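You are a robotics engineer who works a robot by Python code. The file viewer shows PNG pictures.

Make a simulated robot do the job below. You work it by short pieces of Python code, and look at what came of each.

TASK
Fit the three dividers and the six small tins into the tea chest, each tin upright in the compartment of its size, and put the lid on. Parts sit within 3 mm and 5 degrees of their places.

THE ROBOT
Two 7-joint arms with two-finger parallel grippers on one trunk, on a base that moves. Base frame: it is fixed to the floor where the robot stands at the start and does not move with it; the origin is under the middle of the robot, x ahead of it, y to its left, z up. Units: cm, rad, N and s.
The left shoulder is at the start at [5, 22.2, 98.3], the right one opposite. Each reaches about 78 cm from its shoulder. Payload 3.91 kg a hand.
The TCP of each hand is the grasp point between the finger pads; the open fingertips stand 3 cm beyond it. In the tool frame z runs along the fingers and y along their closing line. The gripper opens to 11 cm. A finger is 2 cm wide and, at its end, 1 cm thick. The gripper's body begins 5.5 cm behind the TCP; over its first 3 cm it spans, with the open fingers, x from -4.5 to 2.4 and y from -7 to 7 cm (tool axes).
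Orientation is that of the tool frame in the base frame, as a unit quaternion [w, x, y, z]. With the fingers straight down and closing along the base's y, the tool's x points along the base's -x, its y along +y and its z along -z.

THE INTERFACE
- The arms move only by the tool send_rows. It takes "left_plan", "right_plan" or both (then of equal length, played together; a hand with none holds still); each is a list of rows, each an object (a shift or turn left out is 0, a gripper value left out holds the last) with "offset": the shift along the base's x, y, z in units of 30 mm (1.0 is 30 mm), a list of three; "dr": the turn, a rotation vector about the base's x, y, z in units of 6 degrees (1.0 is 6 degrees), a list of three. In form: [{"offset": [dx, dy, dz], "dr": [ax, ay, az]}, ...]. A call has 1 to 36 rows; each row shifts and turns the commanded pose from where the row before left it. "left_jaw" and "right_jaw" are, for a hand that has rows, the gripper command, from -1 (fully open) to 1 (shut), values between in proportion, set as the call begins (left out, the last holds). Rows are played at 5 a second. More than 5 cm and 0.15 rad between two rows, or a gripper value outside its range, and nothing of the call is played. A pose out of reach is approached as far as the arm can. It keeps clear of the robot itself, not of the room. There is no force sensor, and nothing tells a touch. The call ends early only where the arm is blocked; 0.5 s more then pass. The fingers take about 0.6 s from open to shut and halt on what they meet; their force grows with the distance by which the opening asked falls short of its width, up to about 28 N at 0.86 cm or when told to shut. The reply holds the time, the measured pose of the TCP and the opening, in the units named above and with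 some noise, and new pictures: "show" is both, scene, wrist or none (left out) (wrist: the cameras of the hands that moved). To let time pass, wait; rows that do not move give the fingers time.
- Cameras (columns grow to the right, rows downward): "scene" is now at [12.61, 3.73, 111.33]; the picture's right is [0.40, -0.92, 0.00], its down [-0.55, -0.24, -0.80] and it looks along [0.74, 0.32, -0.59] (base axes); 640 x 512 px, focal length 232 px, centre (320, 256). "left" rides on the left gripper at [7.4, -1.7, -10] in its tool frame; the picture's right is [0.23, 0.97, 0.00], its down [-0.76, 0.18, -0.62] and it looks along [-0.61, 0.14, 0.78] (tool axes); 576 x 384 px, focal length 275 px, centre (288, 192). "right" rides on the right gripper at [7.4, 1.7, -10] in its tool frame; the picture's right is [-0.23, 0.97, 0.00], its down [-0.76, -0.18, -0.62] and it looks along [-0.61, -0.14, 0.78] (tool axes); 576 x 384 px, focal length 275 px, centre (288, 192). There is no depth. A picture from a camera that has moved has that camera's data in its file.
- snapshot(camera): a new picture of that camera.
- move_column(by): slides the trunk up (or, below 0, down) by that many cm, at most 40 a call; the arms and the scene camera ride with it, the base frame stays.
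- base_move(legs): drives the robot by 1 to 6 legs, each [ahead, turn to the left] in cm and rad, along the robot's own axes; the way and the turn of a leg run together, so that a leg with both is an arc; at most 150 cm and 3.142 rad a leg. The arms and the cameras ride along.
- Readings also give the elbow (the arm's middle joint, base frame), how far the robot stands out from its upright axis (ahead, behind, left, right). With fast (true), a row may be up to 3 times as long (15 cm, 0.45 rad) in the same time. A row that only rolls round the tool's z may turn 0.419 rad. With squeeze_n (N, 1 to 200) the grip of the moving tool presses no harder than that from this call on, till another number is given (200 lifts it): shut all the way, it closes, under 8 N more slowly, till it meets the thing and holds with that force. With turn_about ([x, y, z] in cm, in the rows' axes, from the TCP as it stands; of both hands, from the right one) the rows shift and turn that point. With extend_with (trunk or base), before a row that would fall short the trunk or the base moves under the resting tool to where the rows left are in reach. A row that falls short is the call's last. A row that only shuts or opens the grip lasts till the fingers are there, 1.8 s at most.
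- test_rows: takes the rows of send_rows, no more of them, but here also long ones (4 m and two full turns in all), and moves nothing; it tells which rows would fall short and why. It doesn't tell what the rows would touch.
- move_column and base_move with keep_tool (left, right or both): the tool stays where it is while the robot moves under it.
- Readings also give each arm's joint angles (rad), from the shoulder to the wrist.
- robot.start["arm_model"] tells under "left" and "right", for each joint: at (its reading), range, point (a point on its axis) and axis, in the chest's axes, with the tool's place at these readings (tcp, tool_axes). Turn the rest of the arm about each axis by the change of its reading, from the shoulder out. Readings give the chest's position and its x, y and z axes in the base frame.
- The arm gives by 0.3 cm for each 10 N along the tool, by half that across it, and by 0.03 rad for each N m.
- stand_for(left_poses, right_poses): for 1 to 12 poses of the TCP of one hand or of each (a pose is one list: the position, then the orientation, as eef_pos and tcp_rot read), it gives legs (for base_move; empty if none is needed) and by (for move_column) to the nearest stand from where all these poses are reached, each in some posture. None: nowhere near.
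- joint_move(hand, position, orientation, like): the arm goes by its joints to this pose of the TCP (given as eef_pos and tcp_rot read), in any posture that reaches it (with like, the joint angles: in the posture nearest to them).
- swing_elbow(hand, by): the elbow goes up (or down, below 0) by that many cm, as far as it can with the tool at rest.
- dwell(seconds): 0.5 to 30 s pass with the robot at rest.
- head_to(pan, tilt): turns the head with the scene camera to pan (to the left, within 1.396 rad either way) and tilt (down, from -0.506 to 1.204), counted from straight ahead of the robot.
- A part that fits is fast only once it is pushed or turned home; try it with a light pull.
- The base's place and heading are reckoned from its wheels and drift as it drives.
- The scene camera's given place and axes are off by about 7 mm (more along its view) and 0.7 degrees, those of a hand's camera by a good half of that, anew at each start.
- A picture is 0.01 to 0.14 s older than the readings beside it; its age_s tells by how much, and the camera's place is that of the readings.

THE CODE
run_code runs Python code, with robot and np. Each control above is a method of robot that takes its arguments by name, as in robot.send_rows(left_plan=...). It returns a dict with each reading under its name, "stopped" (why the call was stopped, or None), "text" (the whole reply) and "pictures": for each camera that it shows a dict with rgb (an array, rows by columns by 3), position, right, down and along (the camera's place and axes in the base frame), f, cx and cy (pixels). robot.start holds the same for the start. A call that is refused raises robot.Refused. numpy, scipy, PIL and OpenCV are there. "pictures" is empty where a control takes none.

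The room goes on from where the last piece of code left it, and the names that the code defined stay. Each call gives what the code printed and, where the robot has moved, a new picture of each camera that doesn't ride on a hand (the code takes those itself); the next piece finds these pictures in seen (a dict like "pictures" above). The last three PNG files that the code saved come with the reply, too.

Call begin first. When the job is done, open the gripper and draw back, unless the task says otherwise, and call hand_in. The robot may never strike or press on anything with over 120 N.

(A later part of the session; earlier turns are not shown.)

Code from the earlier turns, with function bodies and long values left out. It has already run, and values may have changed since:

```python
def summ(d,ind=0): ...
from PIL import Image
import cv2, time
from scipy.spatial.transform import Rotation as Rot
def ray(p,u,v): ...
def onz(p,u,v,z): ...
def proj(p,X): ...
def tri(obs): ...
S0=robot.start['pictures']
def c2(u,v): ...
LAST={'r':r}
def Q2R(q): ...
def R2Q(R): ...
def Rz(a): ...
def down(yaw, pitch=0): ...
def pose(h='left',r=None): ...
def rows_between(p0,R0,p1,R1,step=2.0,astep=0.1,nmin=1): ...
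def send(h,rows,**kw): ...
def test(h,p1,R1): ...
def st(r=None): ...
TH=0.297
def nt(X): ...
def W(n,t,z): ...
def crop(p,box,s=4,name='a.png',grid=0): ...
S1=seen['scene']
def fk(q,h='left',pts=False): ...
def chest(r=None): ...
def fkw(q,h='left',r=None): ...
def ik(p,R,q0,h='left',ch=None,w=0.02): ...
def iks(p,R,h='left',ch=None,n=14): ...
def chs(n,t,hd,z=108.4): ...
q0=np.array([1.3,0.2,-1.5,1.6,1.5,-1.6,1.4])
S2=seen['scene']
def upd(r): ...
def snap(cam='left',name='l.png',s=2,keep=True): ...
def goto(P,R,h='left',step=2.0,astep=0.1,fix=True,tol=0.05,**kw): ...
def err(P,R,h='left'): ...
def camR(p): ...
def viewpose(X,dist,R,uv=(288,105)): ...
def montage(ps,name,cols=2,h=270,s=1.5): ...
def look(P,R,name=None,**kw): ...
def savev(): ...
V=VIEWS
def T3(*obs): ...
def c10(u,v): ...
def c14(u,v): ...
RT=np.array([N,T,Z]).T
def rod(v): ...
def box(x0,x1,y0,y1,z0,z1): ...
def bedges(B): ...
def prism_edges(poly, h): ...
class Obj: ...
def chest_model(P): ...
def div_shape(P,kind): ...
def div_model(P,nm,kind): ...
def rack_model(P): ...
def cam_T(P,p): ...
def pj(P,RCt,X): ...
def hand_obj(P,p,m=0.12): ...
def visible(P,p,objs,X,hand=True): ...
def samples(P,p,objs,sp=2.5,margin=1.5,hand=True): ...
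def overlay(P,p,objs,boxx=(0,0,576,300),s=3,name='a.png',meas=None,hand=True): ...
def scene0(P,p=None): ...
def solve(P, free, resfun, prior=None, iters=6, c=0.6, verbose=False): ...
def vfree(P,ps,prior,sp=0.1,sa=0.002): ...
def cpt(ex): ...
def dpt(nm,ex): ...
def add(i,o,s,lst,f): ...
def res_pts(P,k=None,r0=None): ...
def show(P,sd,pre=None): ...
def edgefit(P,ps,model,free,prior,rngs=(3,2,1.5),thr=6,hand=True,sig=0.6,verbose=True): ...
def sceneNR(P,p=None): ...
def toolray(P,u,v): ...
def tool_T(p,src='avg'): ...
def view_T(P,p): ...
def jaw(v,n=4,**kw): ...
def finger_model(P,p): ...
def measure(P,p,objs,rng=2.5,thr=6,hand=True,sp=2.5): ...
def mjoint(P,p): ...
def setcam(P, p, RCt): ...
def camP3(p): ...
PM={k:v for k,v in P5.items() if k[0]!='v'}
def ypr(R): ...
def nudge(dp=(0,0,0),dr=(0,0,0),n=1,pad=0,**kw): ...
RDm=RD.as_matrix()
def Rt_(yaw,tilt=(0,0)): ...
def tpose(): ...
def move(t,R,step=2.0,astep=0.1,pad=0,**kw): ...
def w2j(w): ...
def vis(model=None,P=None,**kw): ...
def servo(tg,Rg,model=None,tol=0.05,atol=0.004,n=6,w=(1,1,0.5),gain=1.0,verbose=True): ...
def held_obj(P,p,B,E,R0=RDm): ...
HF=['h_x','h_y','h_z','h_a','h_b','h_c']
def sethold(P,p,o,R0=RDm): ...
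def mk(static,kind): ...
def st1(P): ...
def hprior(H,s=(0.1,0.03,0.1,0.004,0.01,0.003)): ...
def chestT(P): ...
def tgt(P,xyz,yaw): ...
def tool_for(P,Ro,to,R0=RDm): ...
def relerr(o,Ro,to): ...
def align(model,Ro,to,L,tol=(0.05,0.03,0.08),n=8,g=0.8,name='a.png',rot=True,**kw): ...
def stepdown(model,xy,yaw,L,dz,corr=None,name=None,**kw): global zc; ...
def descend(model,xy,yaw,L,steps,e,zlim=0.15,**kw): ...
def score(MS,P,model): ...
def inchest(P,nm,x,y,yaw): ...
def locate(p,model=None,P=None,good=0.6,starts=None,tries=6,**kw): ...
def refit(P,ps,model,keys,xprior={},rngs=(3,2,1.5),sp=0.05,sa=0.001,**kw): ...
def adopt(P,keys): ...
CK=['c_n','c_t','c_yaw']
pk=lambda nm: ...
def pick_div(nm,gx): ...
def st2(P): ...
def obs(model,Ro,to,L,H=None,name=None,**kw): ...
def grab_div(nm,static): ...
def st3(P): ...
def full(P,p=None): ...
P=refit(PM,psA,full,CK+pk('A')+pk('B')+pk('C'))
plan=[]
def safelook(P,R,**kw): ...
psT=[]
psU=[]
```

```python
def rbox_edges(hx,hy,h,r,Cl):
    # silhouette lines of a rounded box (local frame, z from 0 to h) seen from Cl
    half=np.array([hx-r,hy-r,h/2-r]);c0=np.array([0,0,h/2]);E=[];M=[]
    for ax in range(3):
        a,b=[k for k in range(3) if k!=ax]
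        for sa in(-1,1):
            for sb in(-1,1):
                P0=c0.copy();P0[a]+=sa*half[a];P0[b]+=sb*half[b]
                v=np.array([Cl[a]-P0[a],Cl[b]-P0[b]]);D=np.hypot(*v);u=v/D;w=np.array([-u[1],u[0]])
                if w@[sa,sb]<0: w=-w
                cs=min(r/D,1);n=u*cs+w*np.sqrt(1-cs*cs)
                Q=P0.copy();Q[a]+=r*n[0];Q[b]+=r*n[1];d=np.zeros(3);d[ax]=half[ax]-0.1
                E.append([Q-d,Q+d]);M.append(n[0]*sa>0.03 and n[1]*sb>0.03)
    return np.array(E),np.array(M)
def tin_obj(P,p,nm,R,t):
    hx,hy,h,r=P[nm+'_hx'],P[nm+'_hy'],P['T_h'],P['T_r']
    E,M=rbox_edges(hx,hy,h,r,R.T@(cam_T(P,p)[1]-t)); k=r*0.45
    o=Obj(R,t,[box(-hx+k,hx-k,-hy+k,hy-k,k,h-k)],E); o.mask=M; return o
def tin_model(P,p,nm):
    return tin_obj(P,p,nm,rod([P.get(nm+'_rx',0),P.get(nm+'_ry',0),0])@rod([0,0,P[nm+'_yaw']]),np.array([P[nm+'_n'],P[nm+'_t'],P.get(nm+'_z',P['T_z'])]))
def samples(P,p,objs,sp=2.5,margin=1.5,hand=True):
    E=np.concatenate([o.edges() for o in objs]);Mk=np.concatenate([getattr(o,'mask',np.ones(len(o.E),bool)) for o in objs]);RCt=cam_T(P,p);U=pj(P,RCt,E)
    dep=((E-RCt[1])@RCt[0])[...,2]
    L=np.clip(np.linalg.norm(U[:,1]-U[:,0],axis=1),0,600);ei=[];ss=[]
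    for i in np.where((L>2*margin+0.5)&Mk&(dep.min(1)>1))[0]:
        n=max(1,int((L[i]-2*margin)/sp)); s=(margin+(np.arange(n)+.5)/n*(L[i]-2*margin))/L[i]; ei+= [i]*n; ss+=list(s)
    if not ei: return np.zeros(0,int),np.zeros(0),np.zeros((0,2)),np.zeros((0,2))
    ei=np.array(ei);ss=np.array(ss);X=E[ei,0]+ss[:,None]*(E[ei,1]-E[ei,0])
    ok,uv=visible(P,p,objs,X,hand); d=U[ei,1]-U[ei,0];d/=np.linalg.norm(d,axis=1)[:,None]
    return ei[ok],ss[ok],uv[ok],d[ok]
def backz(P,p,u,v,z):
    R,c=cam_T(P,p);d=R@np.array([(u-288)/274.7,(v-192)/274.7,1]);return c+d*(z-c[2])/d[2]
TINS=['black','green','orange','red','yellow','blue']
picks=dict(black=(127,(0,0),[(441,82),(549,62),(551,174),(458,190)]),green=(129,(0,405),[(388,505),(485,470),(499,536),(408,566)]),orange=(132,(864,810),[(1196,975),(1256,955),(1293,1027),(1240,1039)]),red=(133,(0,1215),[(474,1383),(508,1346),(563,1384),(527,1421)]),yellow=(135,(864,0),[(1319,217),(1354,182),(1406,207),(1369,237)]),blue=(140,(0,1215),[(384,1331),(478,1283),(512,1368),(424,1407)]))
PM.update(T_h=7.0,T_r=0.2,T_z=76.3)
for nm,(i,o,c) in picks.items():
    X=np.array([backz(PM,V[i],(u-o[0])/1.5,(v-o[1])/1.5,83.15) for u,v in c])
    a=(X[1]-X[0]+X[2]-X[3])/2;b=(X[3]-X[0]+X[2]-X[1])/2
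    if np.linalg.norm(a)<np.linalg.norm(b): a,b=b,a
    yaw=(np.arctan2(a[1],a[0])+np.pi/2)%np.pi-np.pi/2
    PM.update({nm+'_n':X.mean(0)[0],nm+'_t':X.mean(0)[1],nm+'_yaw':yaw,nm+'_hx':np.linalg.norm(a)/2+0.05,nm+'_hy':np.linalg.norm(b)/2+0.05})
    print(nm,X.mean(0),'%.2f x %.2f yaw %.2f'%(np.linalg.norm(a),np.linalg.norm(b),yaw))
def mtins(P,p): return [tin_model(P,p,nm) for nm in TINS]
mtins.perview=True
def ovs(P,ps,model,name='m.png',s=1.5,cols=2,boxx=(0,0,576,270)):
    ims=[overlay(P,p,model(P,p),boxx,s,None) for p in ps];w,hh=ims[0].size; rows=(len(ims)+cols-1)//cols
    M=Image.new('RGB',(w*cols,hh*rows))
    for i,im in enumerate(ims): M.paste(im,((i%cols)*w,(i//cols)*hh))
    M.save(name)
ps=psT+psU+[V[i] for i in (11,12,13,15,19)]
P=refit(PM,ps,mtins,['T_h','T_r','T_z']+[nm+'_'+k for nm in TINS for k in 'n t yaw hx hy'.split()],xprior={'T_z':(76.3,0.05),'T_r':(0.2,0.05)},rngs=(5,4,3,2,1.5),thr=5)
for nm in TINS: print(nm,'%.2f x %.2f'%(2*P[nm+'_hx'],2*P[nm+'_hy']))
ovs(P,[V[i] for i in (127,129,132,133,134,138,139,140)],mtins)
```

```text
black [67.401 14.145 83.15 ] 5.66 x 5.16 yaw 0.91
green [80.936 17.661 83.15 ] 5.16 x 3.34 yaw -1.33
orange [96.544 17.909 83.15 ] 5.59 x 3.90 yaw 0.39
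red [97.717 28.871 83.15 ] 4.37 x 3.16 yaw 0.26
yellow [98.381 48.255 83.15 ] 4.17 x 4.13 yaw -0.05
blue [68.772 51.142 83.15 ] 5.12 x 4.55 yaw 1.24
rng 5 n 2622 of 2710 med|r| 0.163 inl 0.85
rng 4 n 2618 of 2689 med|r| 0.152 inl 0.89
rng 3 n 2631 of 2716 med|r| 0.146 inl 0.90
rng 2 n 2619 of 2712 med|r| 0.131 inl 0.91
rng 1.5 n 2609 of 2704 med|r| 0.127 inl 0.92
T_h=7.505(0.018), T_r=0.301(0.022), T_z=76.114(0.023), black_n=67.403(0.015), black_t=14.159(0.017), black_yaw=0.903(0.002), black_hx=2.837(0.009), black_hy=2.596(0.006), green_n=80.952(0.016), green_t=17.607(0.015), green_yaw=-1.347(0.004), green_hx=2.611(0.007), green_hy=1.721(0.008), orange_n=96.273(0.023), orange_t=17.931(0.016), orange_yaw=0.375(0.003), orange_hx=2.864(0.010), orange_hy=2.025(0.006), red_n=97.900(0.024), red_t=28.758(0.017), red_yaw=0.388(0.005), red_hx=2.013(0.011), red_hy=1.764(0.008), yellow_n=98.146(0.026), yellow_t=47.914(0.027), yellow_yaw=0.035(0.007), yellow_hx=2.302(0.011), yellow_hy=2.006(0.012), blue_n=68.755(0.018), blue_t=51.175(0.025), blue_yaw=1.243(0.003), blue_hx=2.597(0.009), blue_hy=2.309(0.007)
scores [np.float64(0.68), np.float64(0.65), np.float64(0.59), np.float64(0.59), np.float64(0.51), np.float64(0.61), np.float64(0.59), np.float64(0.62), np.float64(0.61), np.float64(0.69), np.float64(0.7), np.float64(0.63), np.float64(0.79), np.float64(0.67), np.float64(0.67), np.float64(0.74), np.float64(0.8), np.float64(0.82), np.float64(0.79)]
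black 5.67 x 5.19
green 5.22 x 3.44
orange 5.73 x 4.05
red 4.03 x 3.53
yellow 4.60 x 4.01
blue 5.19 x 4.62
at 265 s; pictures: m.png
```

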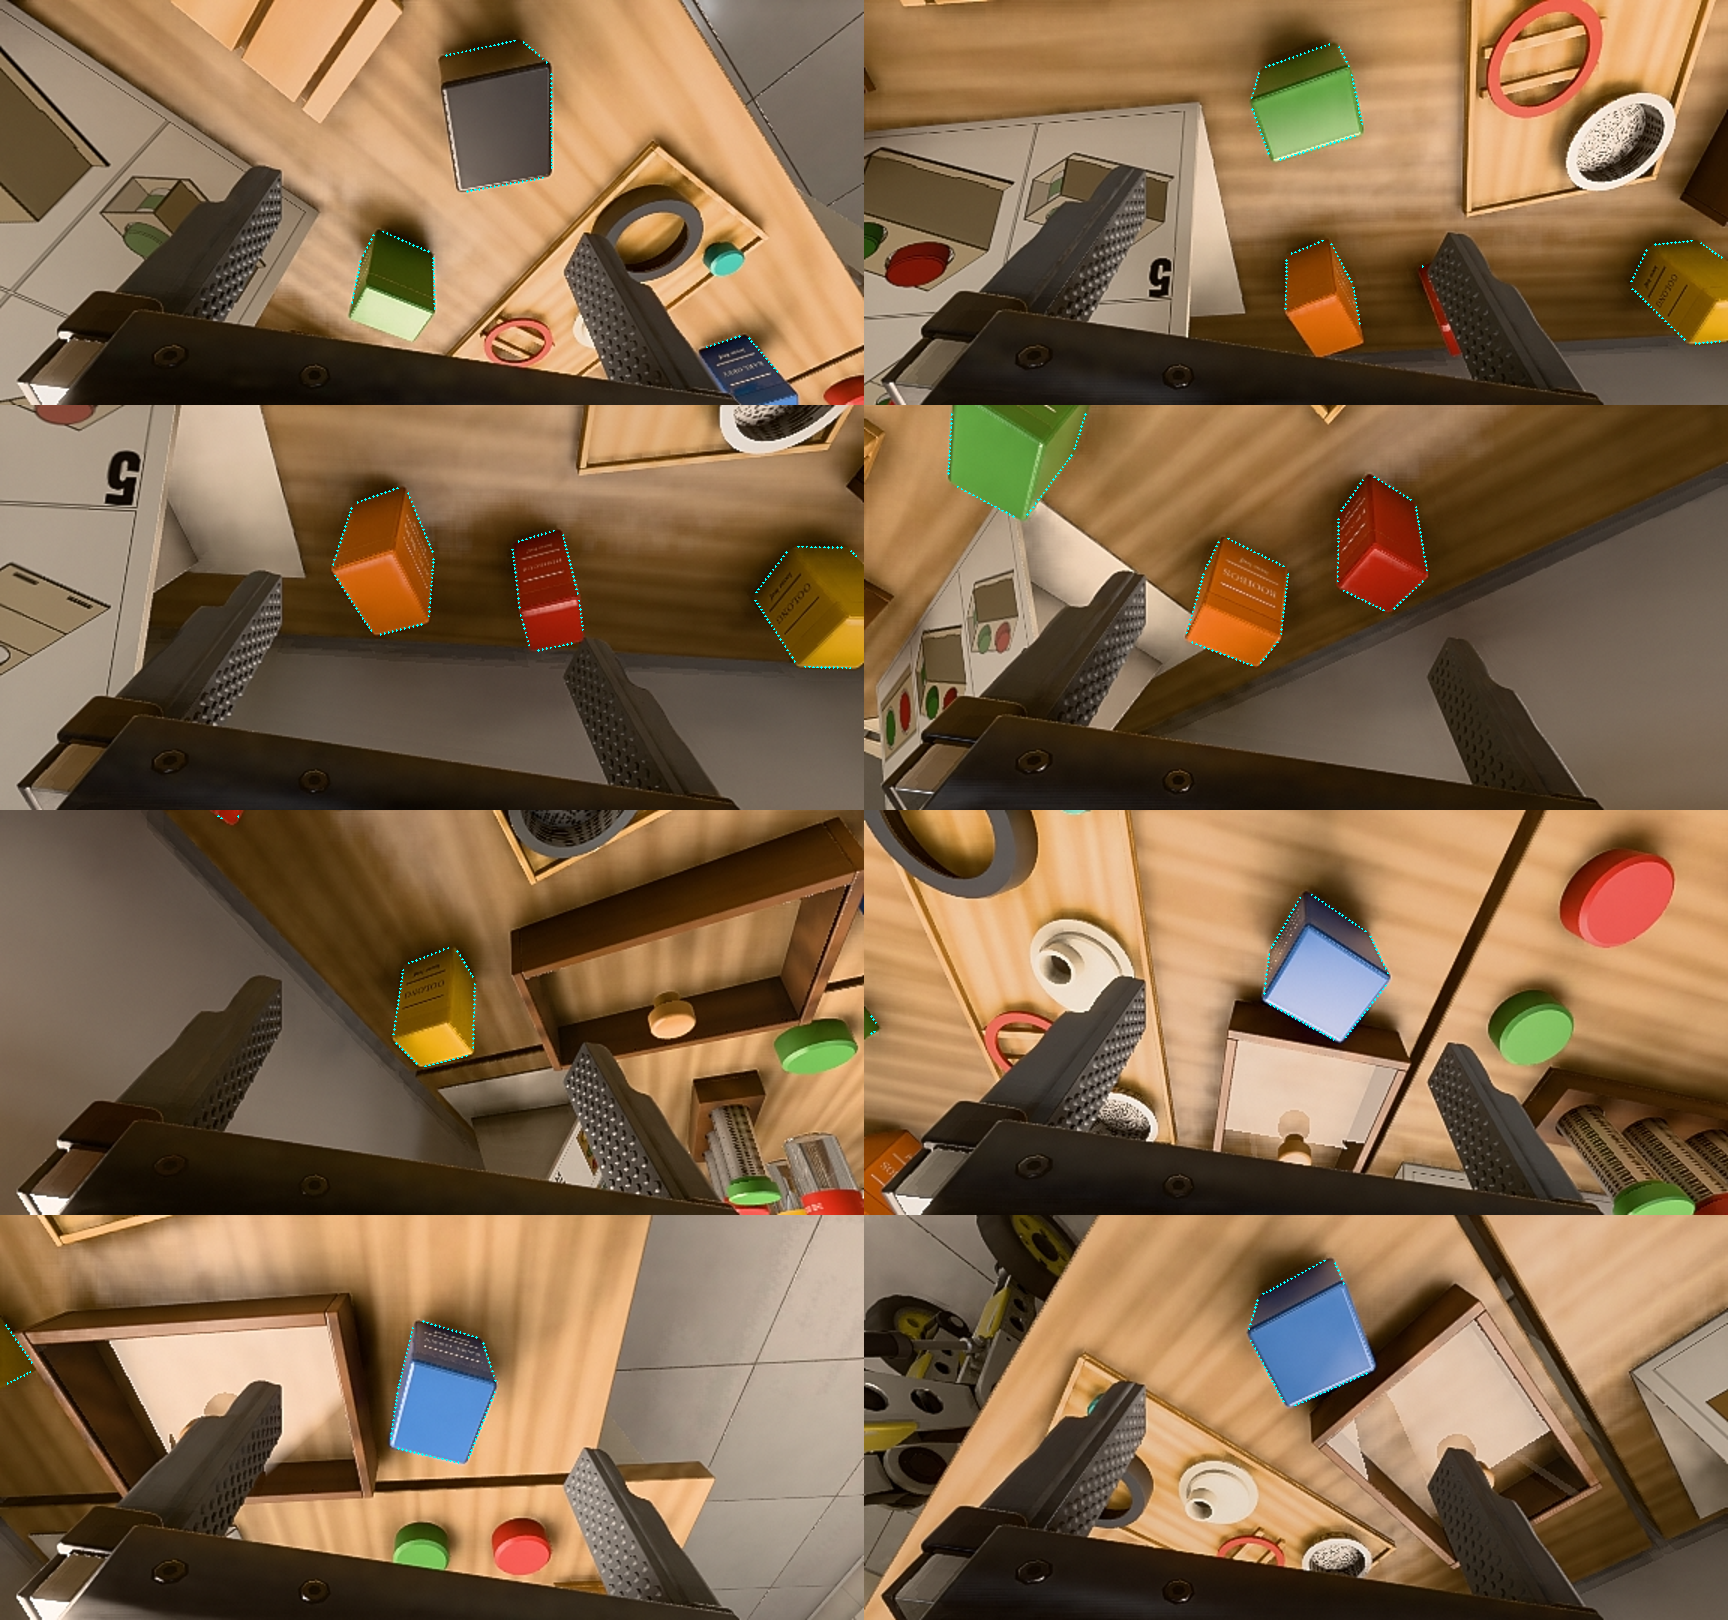

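```python
adopt(P,['T_h','T_r','T_z']+[nm+'_'+k for nm in TINS for k in 'n t yaw hx hy'.split()])
for nm,(a,b) in dict(black=(5.7,5.2),green=(5.2,3.5),orange=(5.7,4.0),red=(4.0,3.5),yellow=(4.6,4.0),blue=(5.2,4.6)).items(): PM[nm+'_hx']=a/2;PM[nm+'_hy']=b/2
for (u,v) in [(92,207),(486,265)]:
    c,d=toolray(PM,u,v); print('body corner',c+d*(-5.5-c[2])/d[2])
def comp(P):
    xi=P['c_hx']-P['c_tl'];yi=P['c_hy']-P['c_tl'];h=0.2
    xs=dict(N=(-xi+P['c_x1']-h)/2,F=(xi+P['c_x1']+h)/2); ys=dict(R=(-yi+P['c_y1']-h)/2,M=(P['c_y1']+P['c_y2'])/2,L=(yi+P['c_y2']+h)/2)
    return dict(black=(xs['F'],ys['R'],np.pi/2),blue=(xs['F'],ys['M'],0),green=(xs['F'],ys['L'],0),orange=(xs['N'],ys['R'],np.pi/2),yellow=(xs['N'],ys['M'],np.pi/2),red=(xs['N'],ys['L'],0))
COMP=comp(PM);print(COMP)
def Rp_(yaw,pitch=0): return rod([0,0,yaw])@rod([0,-pitch,0])@RDm
def grasp_pose(P,nm,psi,depth,pitch=0,off=0):
    # tip centre 'depth' under the tin's top, 'off' ahead of its centre
    R=Rp_(psi,pitch); tip=np.array([P[nm+'_n'],P[nm+'_t'],P.get(nm+'_z',P['T_z'])+P['T_h']-depth])+off*np.array([np.cos(psi),np.sin(psi),0])
    return tip-R@[0,0,2.93],R
def testm(t,R): return test('left',RT@np.array(t,float),Rot.from_matrix(RT@R))['text']
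def smove(t,R,**kw):
    tx=testm(t,R); assert 'every row' in tx,tx
    r=move(t,R,**kw); assert not r['stopped']; return r
def one_tin(nm):
    def m(P,p): return [tin_model(P,p,nm)]
    m.perview=True; return m
def relook(nm,name=None,good=0.55):
    p=snap(name=None); P=dict(PM)
    P,sd,MS=edgefit(P,[p],one_tin(nm),[nm+'_n',nm+'_t',nm+'_yaw'],{},rngs=(6,4,2,1.5),thr=5,verbose=False)
    print('  ',nm,np.array([P[nm+k]-PM[nm+k] for k in('_n','_t','_yaw')]),'sc %.2f'%score(MS,P,one_tin(nm)))
    if name: overlay(P,p,one_tin(nm)(P,p),name=name)
    return p,P
nm='blue';psi=PM['blue_yaw']
g,Rg=grasp_pose(PM,nm,psi,2.2); print(g)
smove(g+[0,0,9],Rg); jaw(w2j(7.0)); smove(g+[0,0,4],Rg,pad=2)
p,P=relook(nm,'a.png'); st()
```

```text
body corner [ 2.118 -5.572 -5.5  ]
body corner [ 2.162  5.473 -5.5  ]
{'black': (np.float64(2.351412908387119), np.float64(-4.753168671437544), 1.5707963267948966), 'blue': (np.float64(2.351412908387119), np.float64(1.0987017906296286), 0), 'green': (np.float64(2.351412908387119), np.float64(5.851870462067174), 0), 'orange': (np.float64(-2.9554197694890565), np.float64(-4.753168671437544), 1.5707963267948966), 'yellow': (np.float64(-2.9554197694890565), np.float64(1.0987017906296286), 1.5707963267948966), 'red': (np.float64(-2.9554197694890565), np.float64(5.851870462067174), 0)}
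[68.755 51.175 84.348]
   blue [ 0.056 -0.132  0.185] sc 0.04
time 272.3; left_eef_pos [50.57, 69.3, 88.31]; left_tcp_rot [0.001, -0.694, 0.72, -0.001]; left_grip_width 7.0; left_joint angles [0.977, 2.004, -1.503, 1.506, 1.868, -1.122, 0.944]; left_elbow [30.02, 53.46, 119.29]; robot x, y, heading [34.97, 3.15, 0.033]; chest position [35.19, 3.23, 113.19];
at 272 s; pictures: scene, a.png
```

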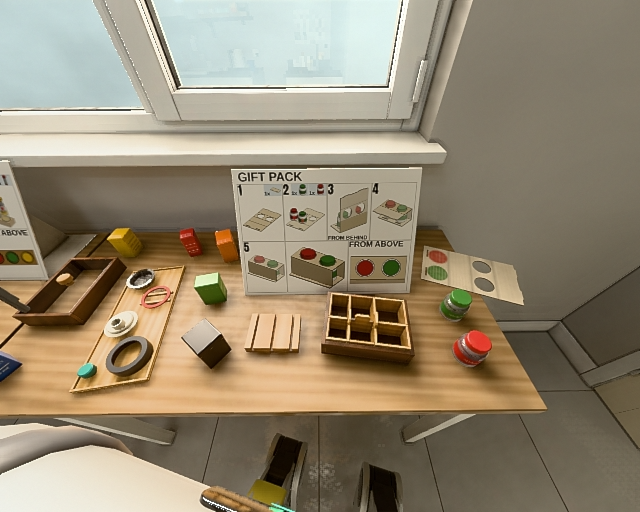

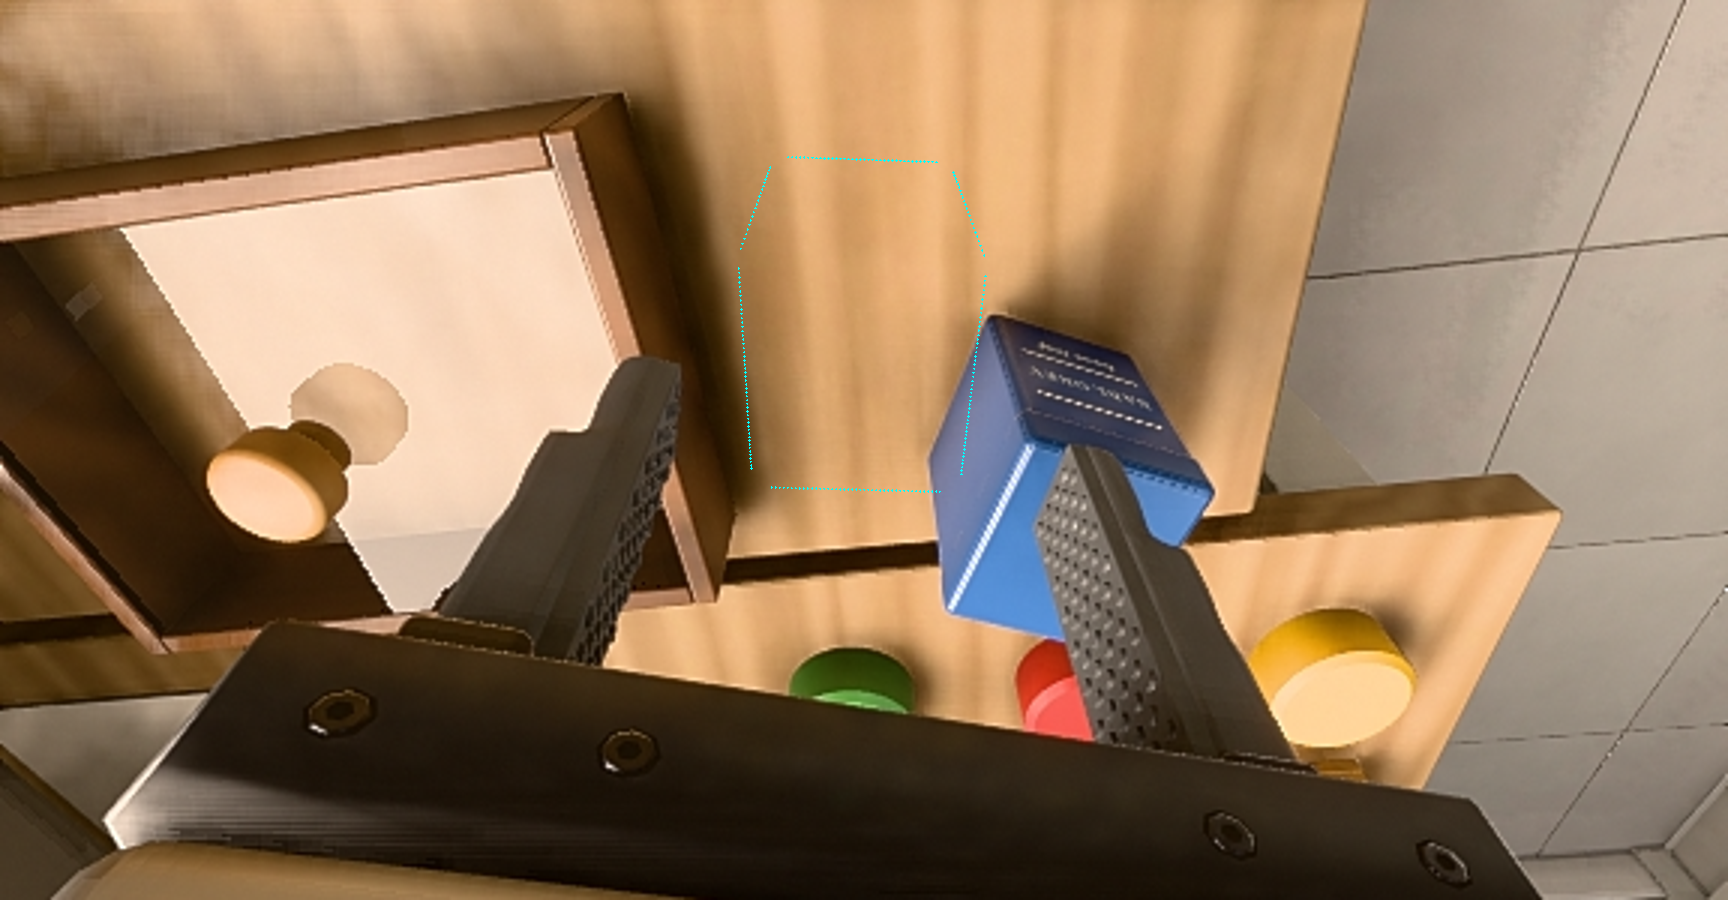

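```python
pb=p
X=np.array([backz(PM,pb,u/3,v/3,z) for (u,v),z in [((991,316),76.2),((1128,353),76.2),((1030,441),83.5),((1214,490),83.5),((948,612),83.5)]]); print(X)
smove(g+[0,0,10],Rg,pad=2); p1=snap(name=None)
cen=(X[3]+X[4])/2; print(cen)
PM.update(blue_n=cen[0],blue_t=cen[1],blue_yaw=np.arctan2(*(X[4]-X[2])[1::-1]))
P=refit(PM,[pb,p1],one_tin('blue'),['blue_n','blue_t','blue_yaw'],rngs=(6,4,2,1.5),thr=5)
ovs(P,[pb,p1],one_tin('blue'))
Sn=snap('scene',name=None)
a=crop(S2,(0,200,560,420),3,None);b=crop(Sn,(0,200,560,420),3,None)
M=Image.new('RGB',(1680,1320));M.paste(a,(0,0));M.paste(b,(0,660));M.save('b.png')
```

```text
[[65.302 52.903 76.2  ]
 [61.371 54.455 76.2  ]
 [65.381 52.769 83.5  ]
 [61.325 54.466 83.5  ]
 [67.335 57.37  83.5  ]]
[64.33  55.918 83.5  ]
rng 6 n 147 of 147 med|r| 0.176 inl 0.86
rng 4 n 148 of 148 med|r| 0.161 inl 0.91
rng 2 n 148 of 148 med|r| 0.119 inl 0.96
rng 1.5 n 148 of 148 med|r| 0.117 inl 0.95
blue_n=64.352(0.037), blue_t=55.982(0.040), blue_yaw=1.154(0.005)
scores [np.float64(0.81), np.float64(0.83)]
at 274 s; pictures: scene, m.png, b.png
```

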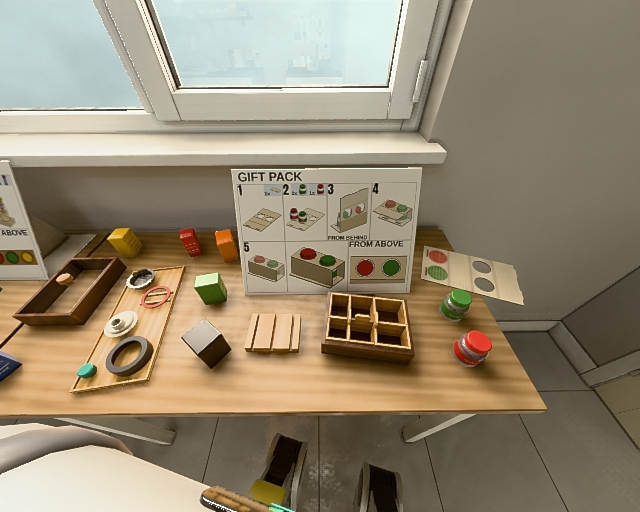

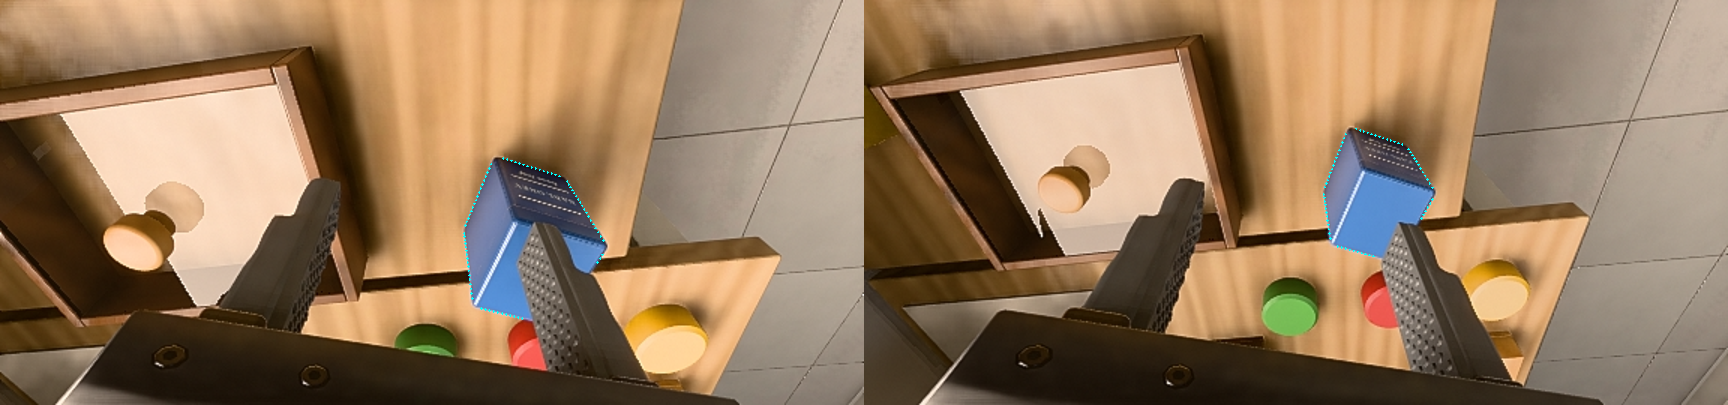

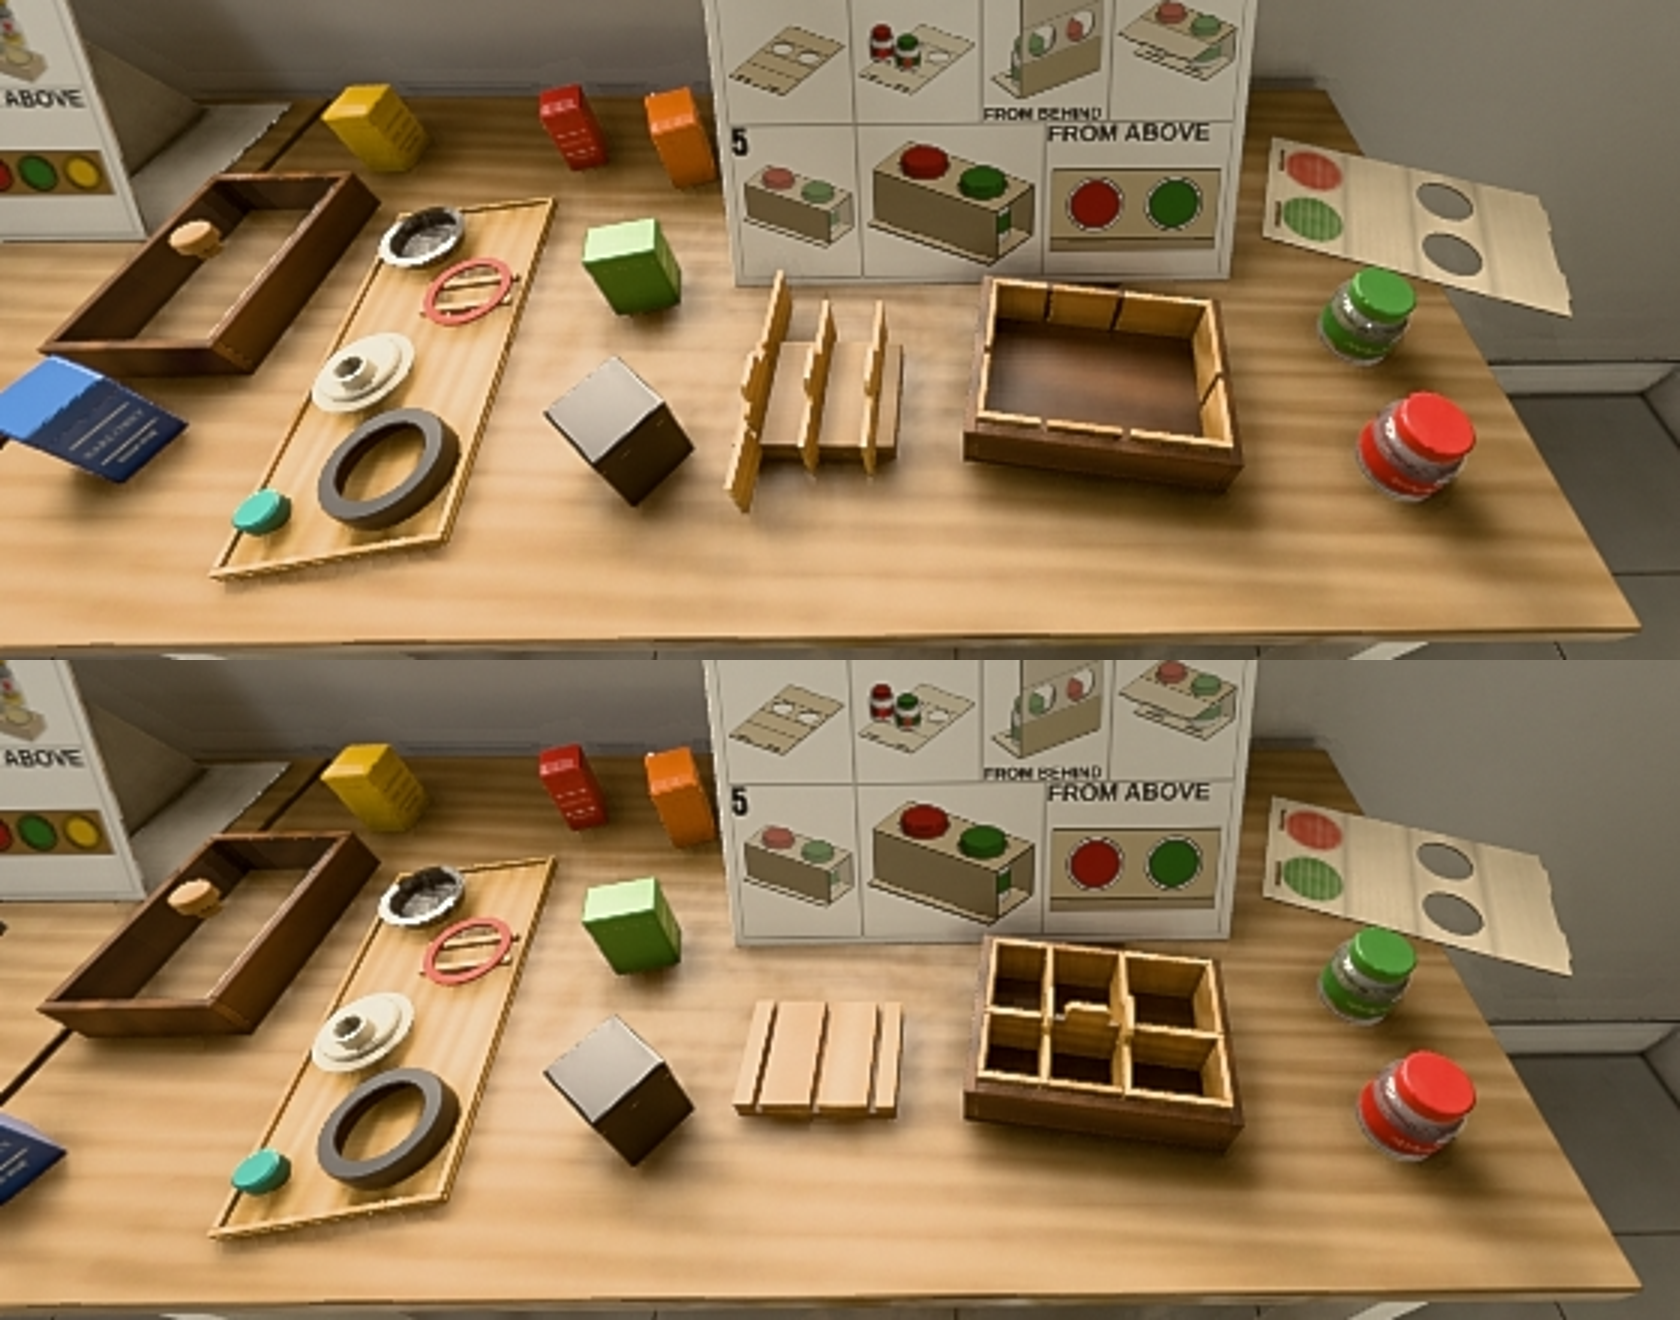

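```python
adopt(P,['blue_n','blue_t','blue_yaw'])
psi=PM['blue_yaw']; g,Rg=grasp_pose(PM,nm,psi,2.2); print(g,testm(g,Rg))
smove(g+[0,0,8],Rg,pad=2); p,P=relook(nm)
smove(g+[0,0,3.5],Rg,pad=2); p,P=relook(nm,'a.png'); st()
```

```text
[64.352 55.982 84.348] every row is in reach
   blue [-0.041  0.032  0.001] sc 0.76
   blue [-0.01  -0.012 -0.   ] sc 0.82
time 276.2; left_eef_pos [45.28, 72.14, 87.83]; left_tcp_rot [0.001, -0.663, 0.749, 0.0]; left_grip_width 7.0; left_joint angles [1.047, 2.056, -1.635, 1.398, 1.934, -1.103, 0.663]; left_elbow [28.16, 52.24, 119.44]; robot x, y, heading [34.97, 3.15, 0.033]; chest position [35.19, 3.23, 113.19];
at 276 s; pictures: scene, a.png
```

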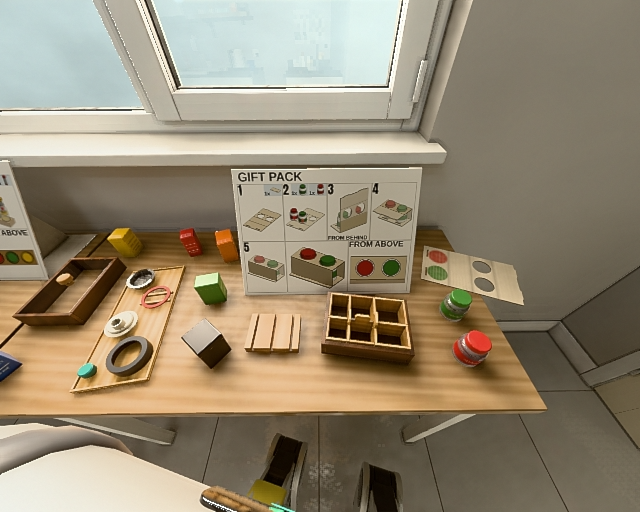

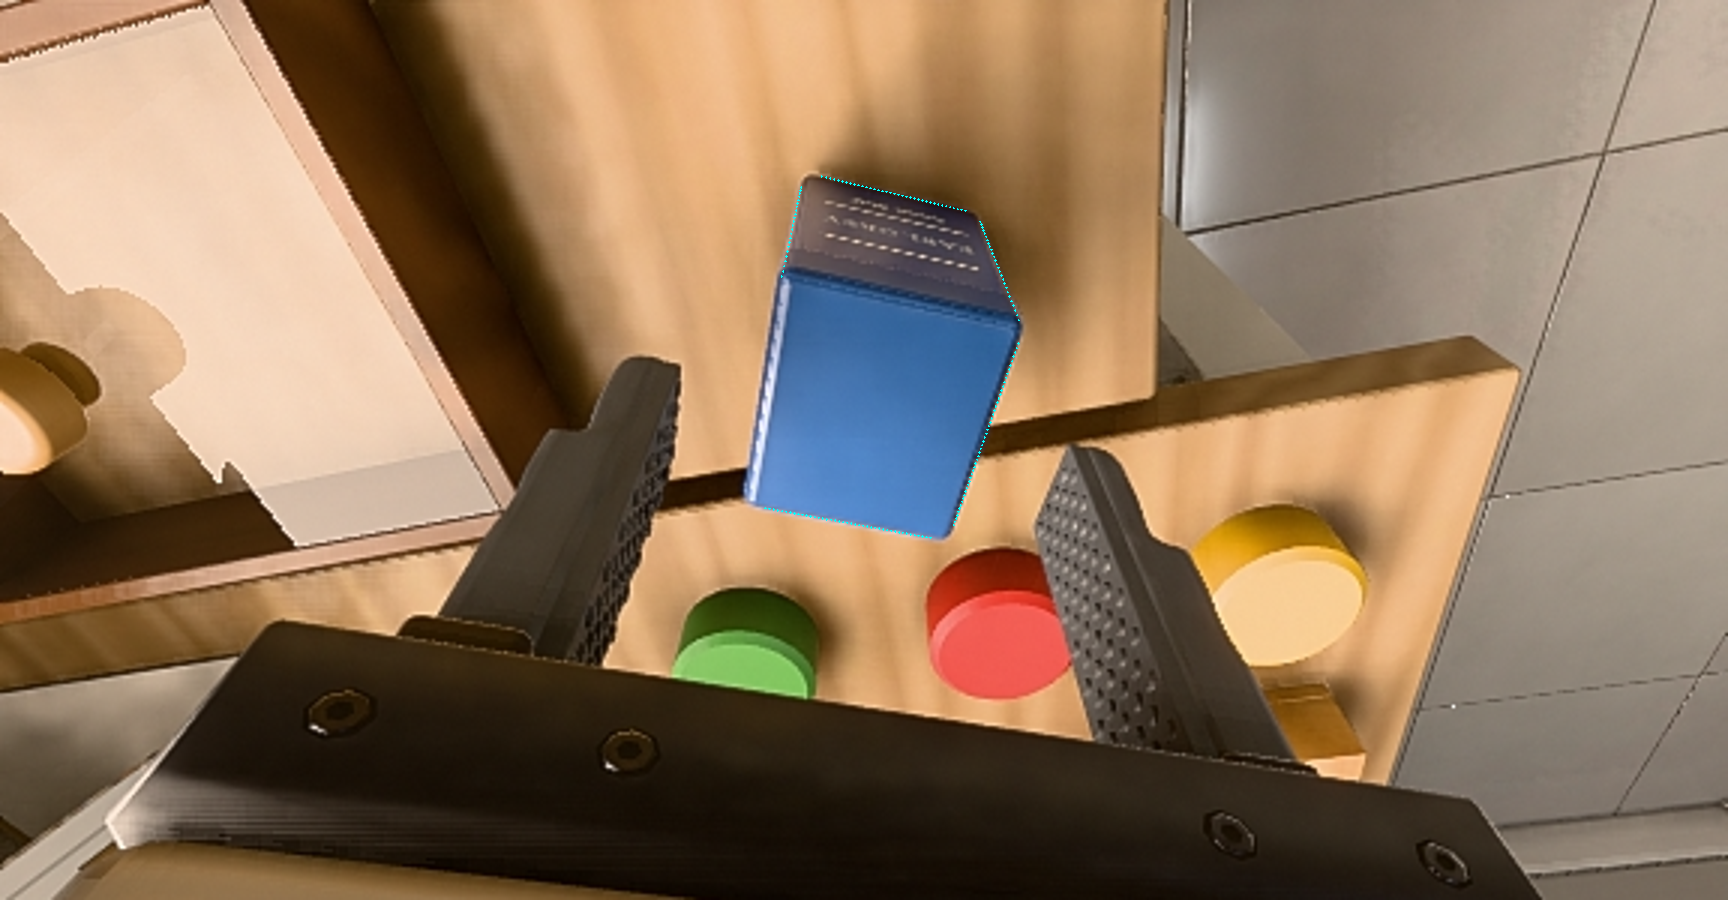

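```python
HOLD={}
def held_tin(P,p):
    R,t=view_T(P,p); Rh=rod([P['h_a'],P['h_b'],P['h_c']])@HOLD['R0']
    return tin_obj(P,p,HOLD['nm'],R@Rh,t+R@np.array([P['h_x'],P['h_y'],P['h_z']]))
def mheld(P,p): return [held_tin(P,p)]
mheld.perview=True
def hand_obj(P,p,m=0.12):
    R,t=view_T(P,p); w=p['grip']/2
    B=[box(-1-m,1+m,s*(w-0.02),s*(w+1.08+m),-6,3+m) for s in(-1,1)]+[box(-1-m,1+m,s*(w-0.02),s*(w+1.6+m),-6,0.9) for s in(-1,1)]+[box(-4.5,2.35,-9,9,-14,-5.35)]
    return Obj(R,t,B,np.zeros((0,2,3)))
def grab_tin(nm,g,Rg,lift=(0,0,3),sq=15):
    smove(g,Rg,step=1.0,pad=2); p,P=relook(nm)
    assert abs(P[nm+'_n']-PM[nm+'_n'])+abs(P[nm+'_t']-PM[nm+'_t'])<0.5
    w=jaw(1.0,n=8,squeeze_n=sq); print('grip',w)
    p=snap(name=None); o=tin_model(P,p,nm); R,t=view_T(P,p)
    # in the hand: square to the pads
    Rh=R.T@o.R; ax=np.argmax(np.abs(Rh[1])); assert ax<2
    v=Rh[:,ax]*np.sign(Rh[1,ax]); Rh=rod(np.cross(v,[0,1,0]))@Rh
    HOLD.update(nm=nm,R0=Rh); x=R.T@(o.t-t); x[1]=0.0
    PM.update(h_x=x[0],h_y=0.0,h_z=x[2],h_a=0.,h_b=0.,h_c=0.); print('hold',x)
    nudge(lift,n=4,pad=1)
    p=snap(name=None)
    P,sd,MS=edgefit(dict(PM),[p],mheld,HF,hprior(PM,(0.1,0.05,0.04,0.003,0.01,0.003)),rngs=(4,2,1.5),thr=5,verbose=False)
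    show(P,sd); print('sc',score(MS,P,mheld),'grip',p['grip']); adopt(P,HF); overlay(P,p,mheld(P,p),name='a.png'); return p
p=grab_tin(nm,g,Rg)
```

```text
blue [-0.052 -0.011 -0.001] sc 0.60
grip 4.62
hold [-0.049  0.     8.294]
h_x=-0.049(0.013), h_y=0.043(0.013), h_z=8.358(0.020), h_a=0.000(0.002), h_b=0.004(0.004), h_c=-0.001(0.002)
sc 0.5923562322285291 grip 4.62
at 282 s; pictures: scene, a.png
```

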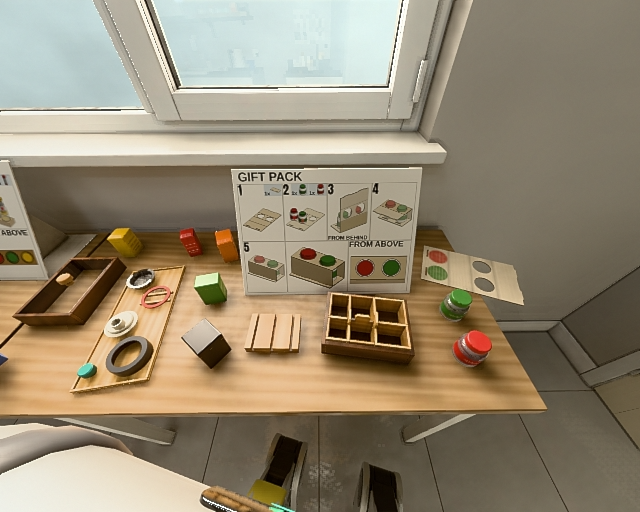

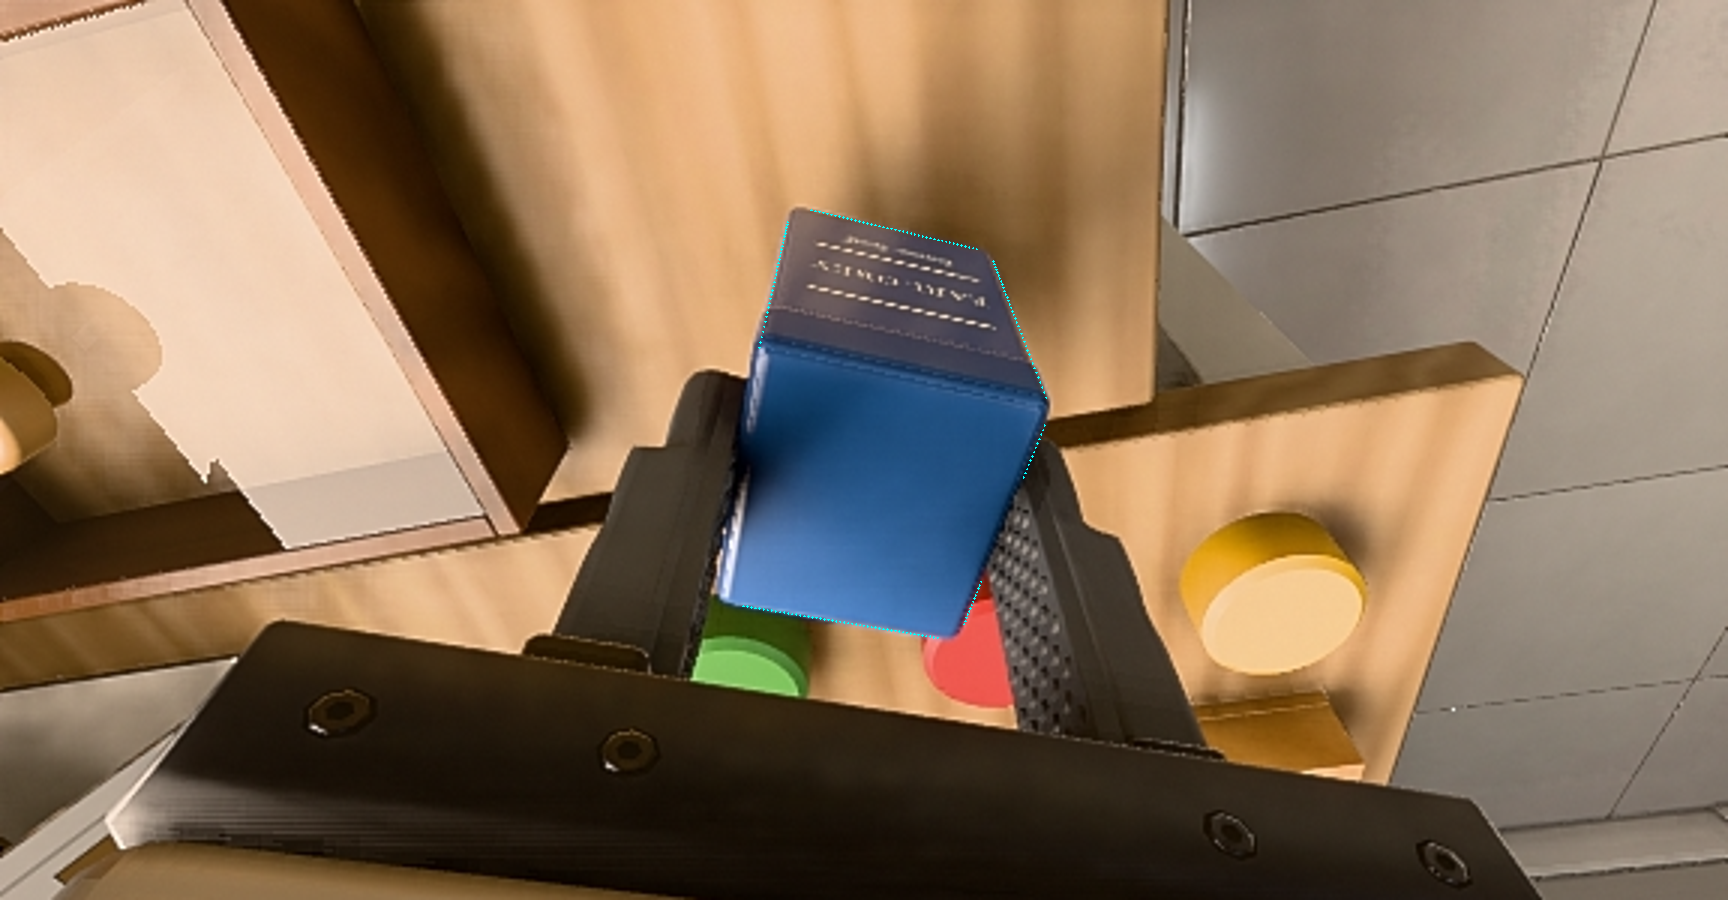

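```python
PLACED=[]
def static_all(P,p): return full(P)+[tin_model(P,p,n_) for n_ in PLACED]
def mplace(P,p): return static_all(P,p)+[held_tin(P,p)]
mplace.perview=True
def mstatic(P,p): return static_all(P,p)
mstatic.perview=True
def tin_target(nm,psi,h):
    x,y,yw=COMP[nm];best=None
    for k in(0,np.pi):
        Ro,to=tgt(PM,(x,y,PM['c_z0']+h),yw+k); tg,Rg=tool_for(PM,Ro,to,HOLD['R0'])
        d=abs((ypr(Rg)[2]-psi+np.pi)%(2*np.pi)-np.pi)
        if best is None or d<best[0]: best=(d,yw+k,Ro,to,tg,Rg)
    assert best[0]<0.3; return best[1:]
def carry(way,Rg,step=2.0,astep=0.08):
    R0,t0=tpose(); L=np.cumsum([0]+[np.linalg.norm(np.array(b)-a) for a,b in zip([t0]+list(way[:-1]),way)]); rv=cv2.Rodrigues(Rg@R0.T)[0].ravel()
    for w_,s in zip(way,L[1:]/L[-1]):
        smove(w_,rod(rv*s)@R0,step=step,astep=astep)
    st()
yw,Ro,to,tg,Rg=tin_target(nm,PM['c_yaw'],9.0); print(tg,ypr(Rg))
R_,t_=tpose(); smove([t_[0],t_[1],97],R_)
carry([np.array(w_) for w_ in [(76,38,97),(77,12,97),(tg[0],tg[1],97)]],Rg)
smove(tg,Rg,pad=2)
p,P,e,er=obs(mplace,Ro,to,2.6,name='a.png',good=0.5)
```

```text
[ 73.875 -17.719  94.439] [-0.    -0.003 -0.145]
time 292.5; left_eef_pos [75.73, 4.66, 96.92]; left_tcp_rot [0.003, -0.075, 0.997, -0.001]; left_grip_width 4.62; left_joint angles [1.491, 0.253, -1.379, 1.684, 1.506, -1.749, 1.536]; left_elbow [68.29, 32.2, 111.2]; robot x, y, heading [34.97, 3.15, 0.033]; chest position [35.25, 3.27, 112.99]; 
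  err [-0.077 -0.074  0.077] mrad [-1.8 -3.2 -2.9] ends y: -0.067 -0.082 hold [ 0.013 -0.006  0.004 -0.001  0.001  0.   ] dv [-0.005  0.068 -0.043] sc 0.66
at 293 s; pictures: scene, a.png
```

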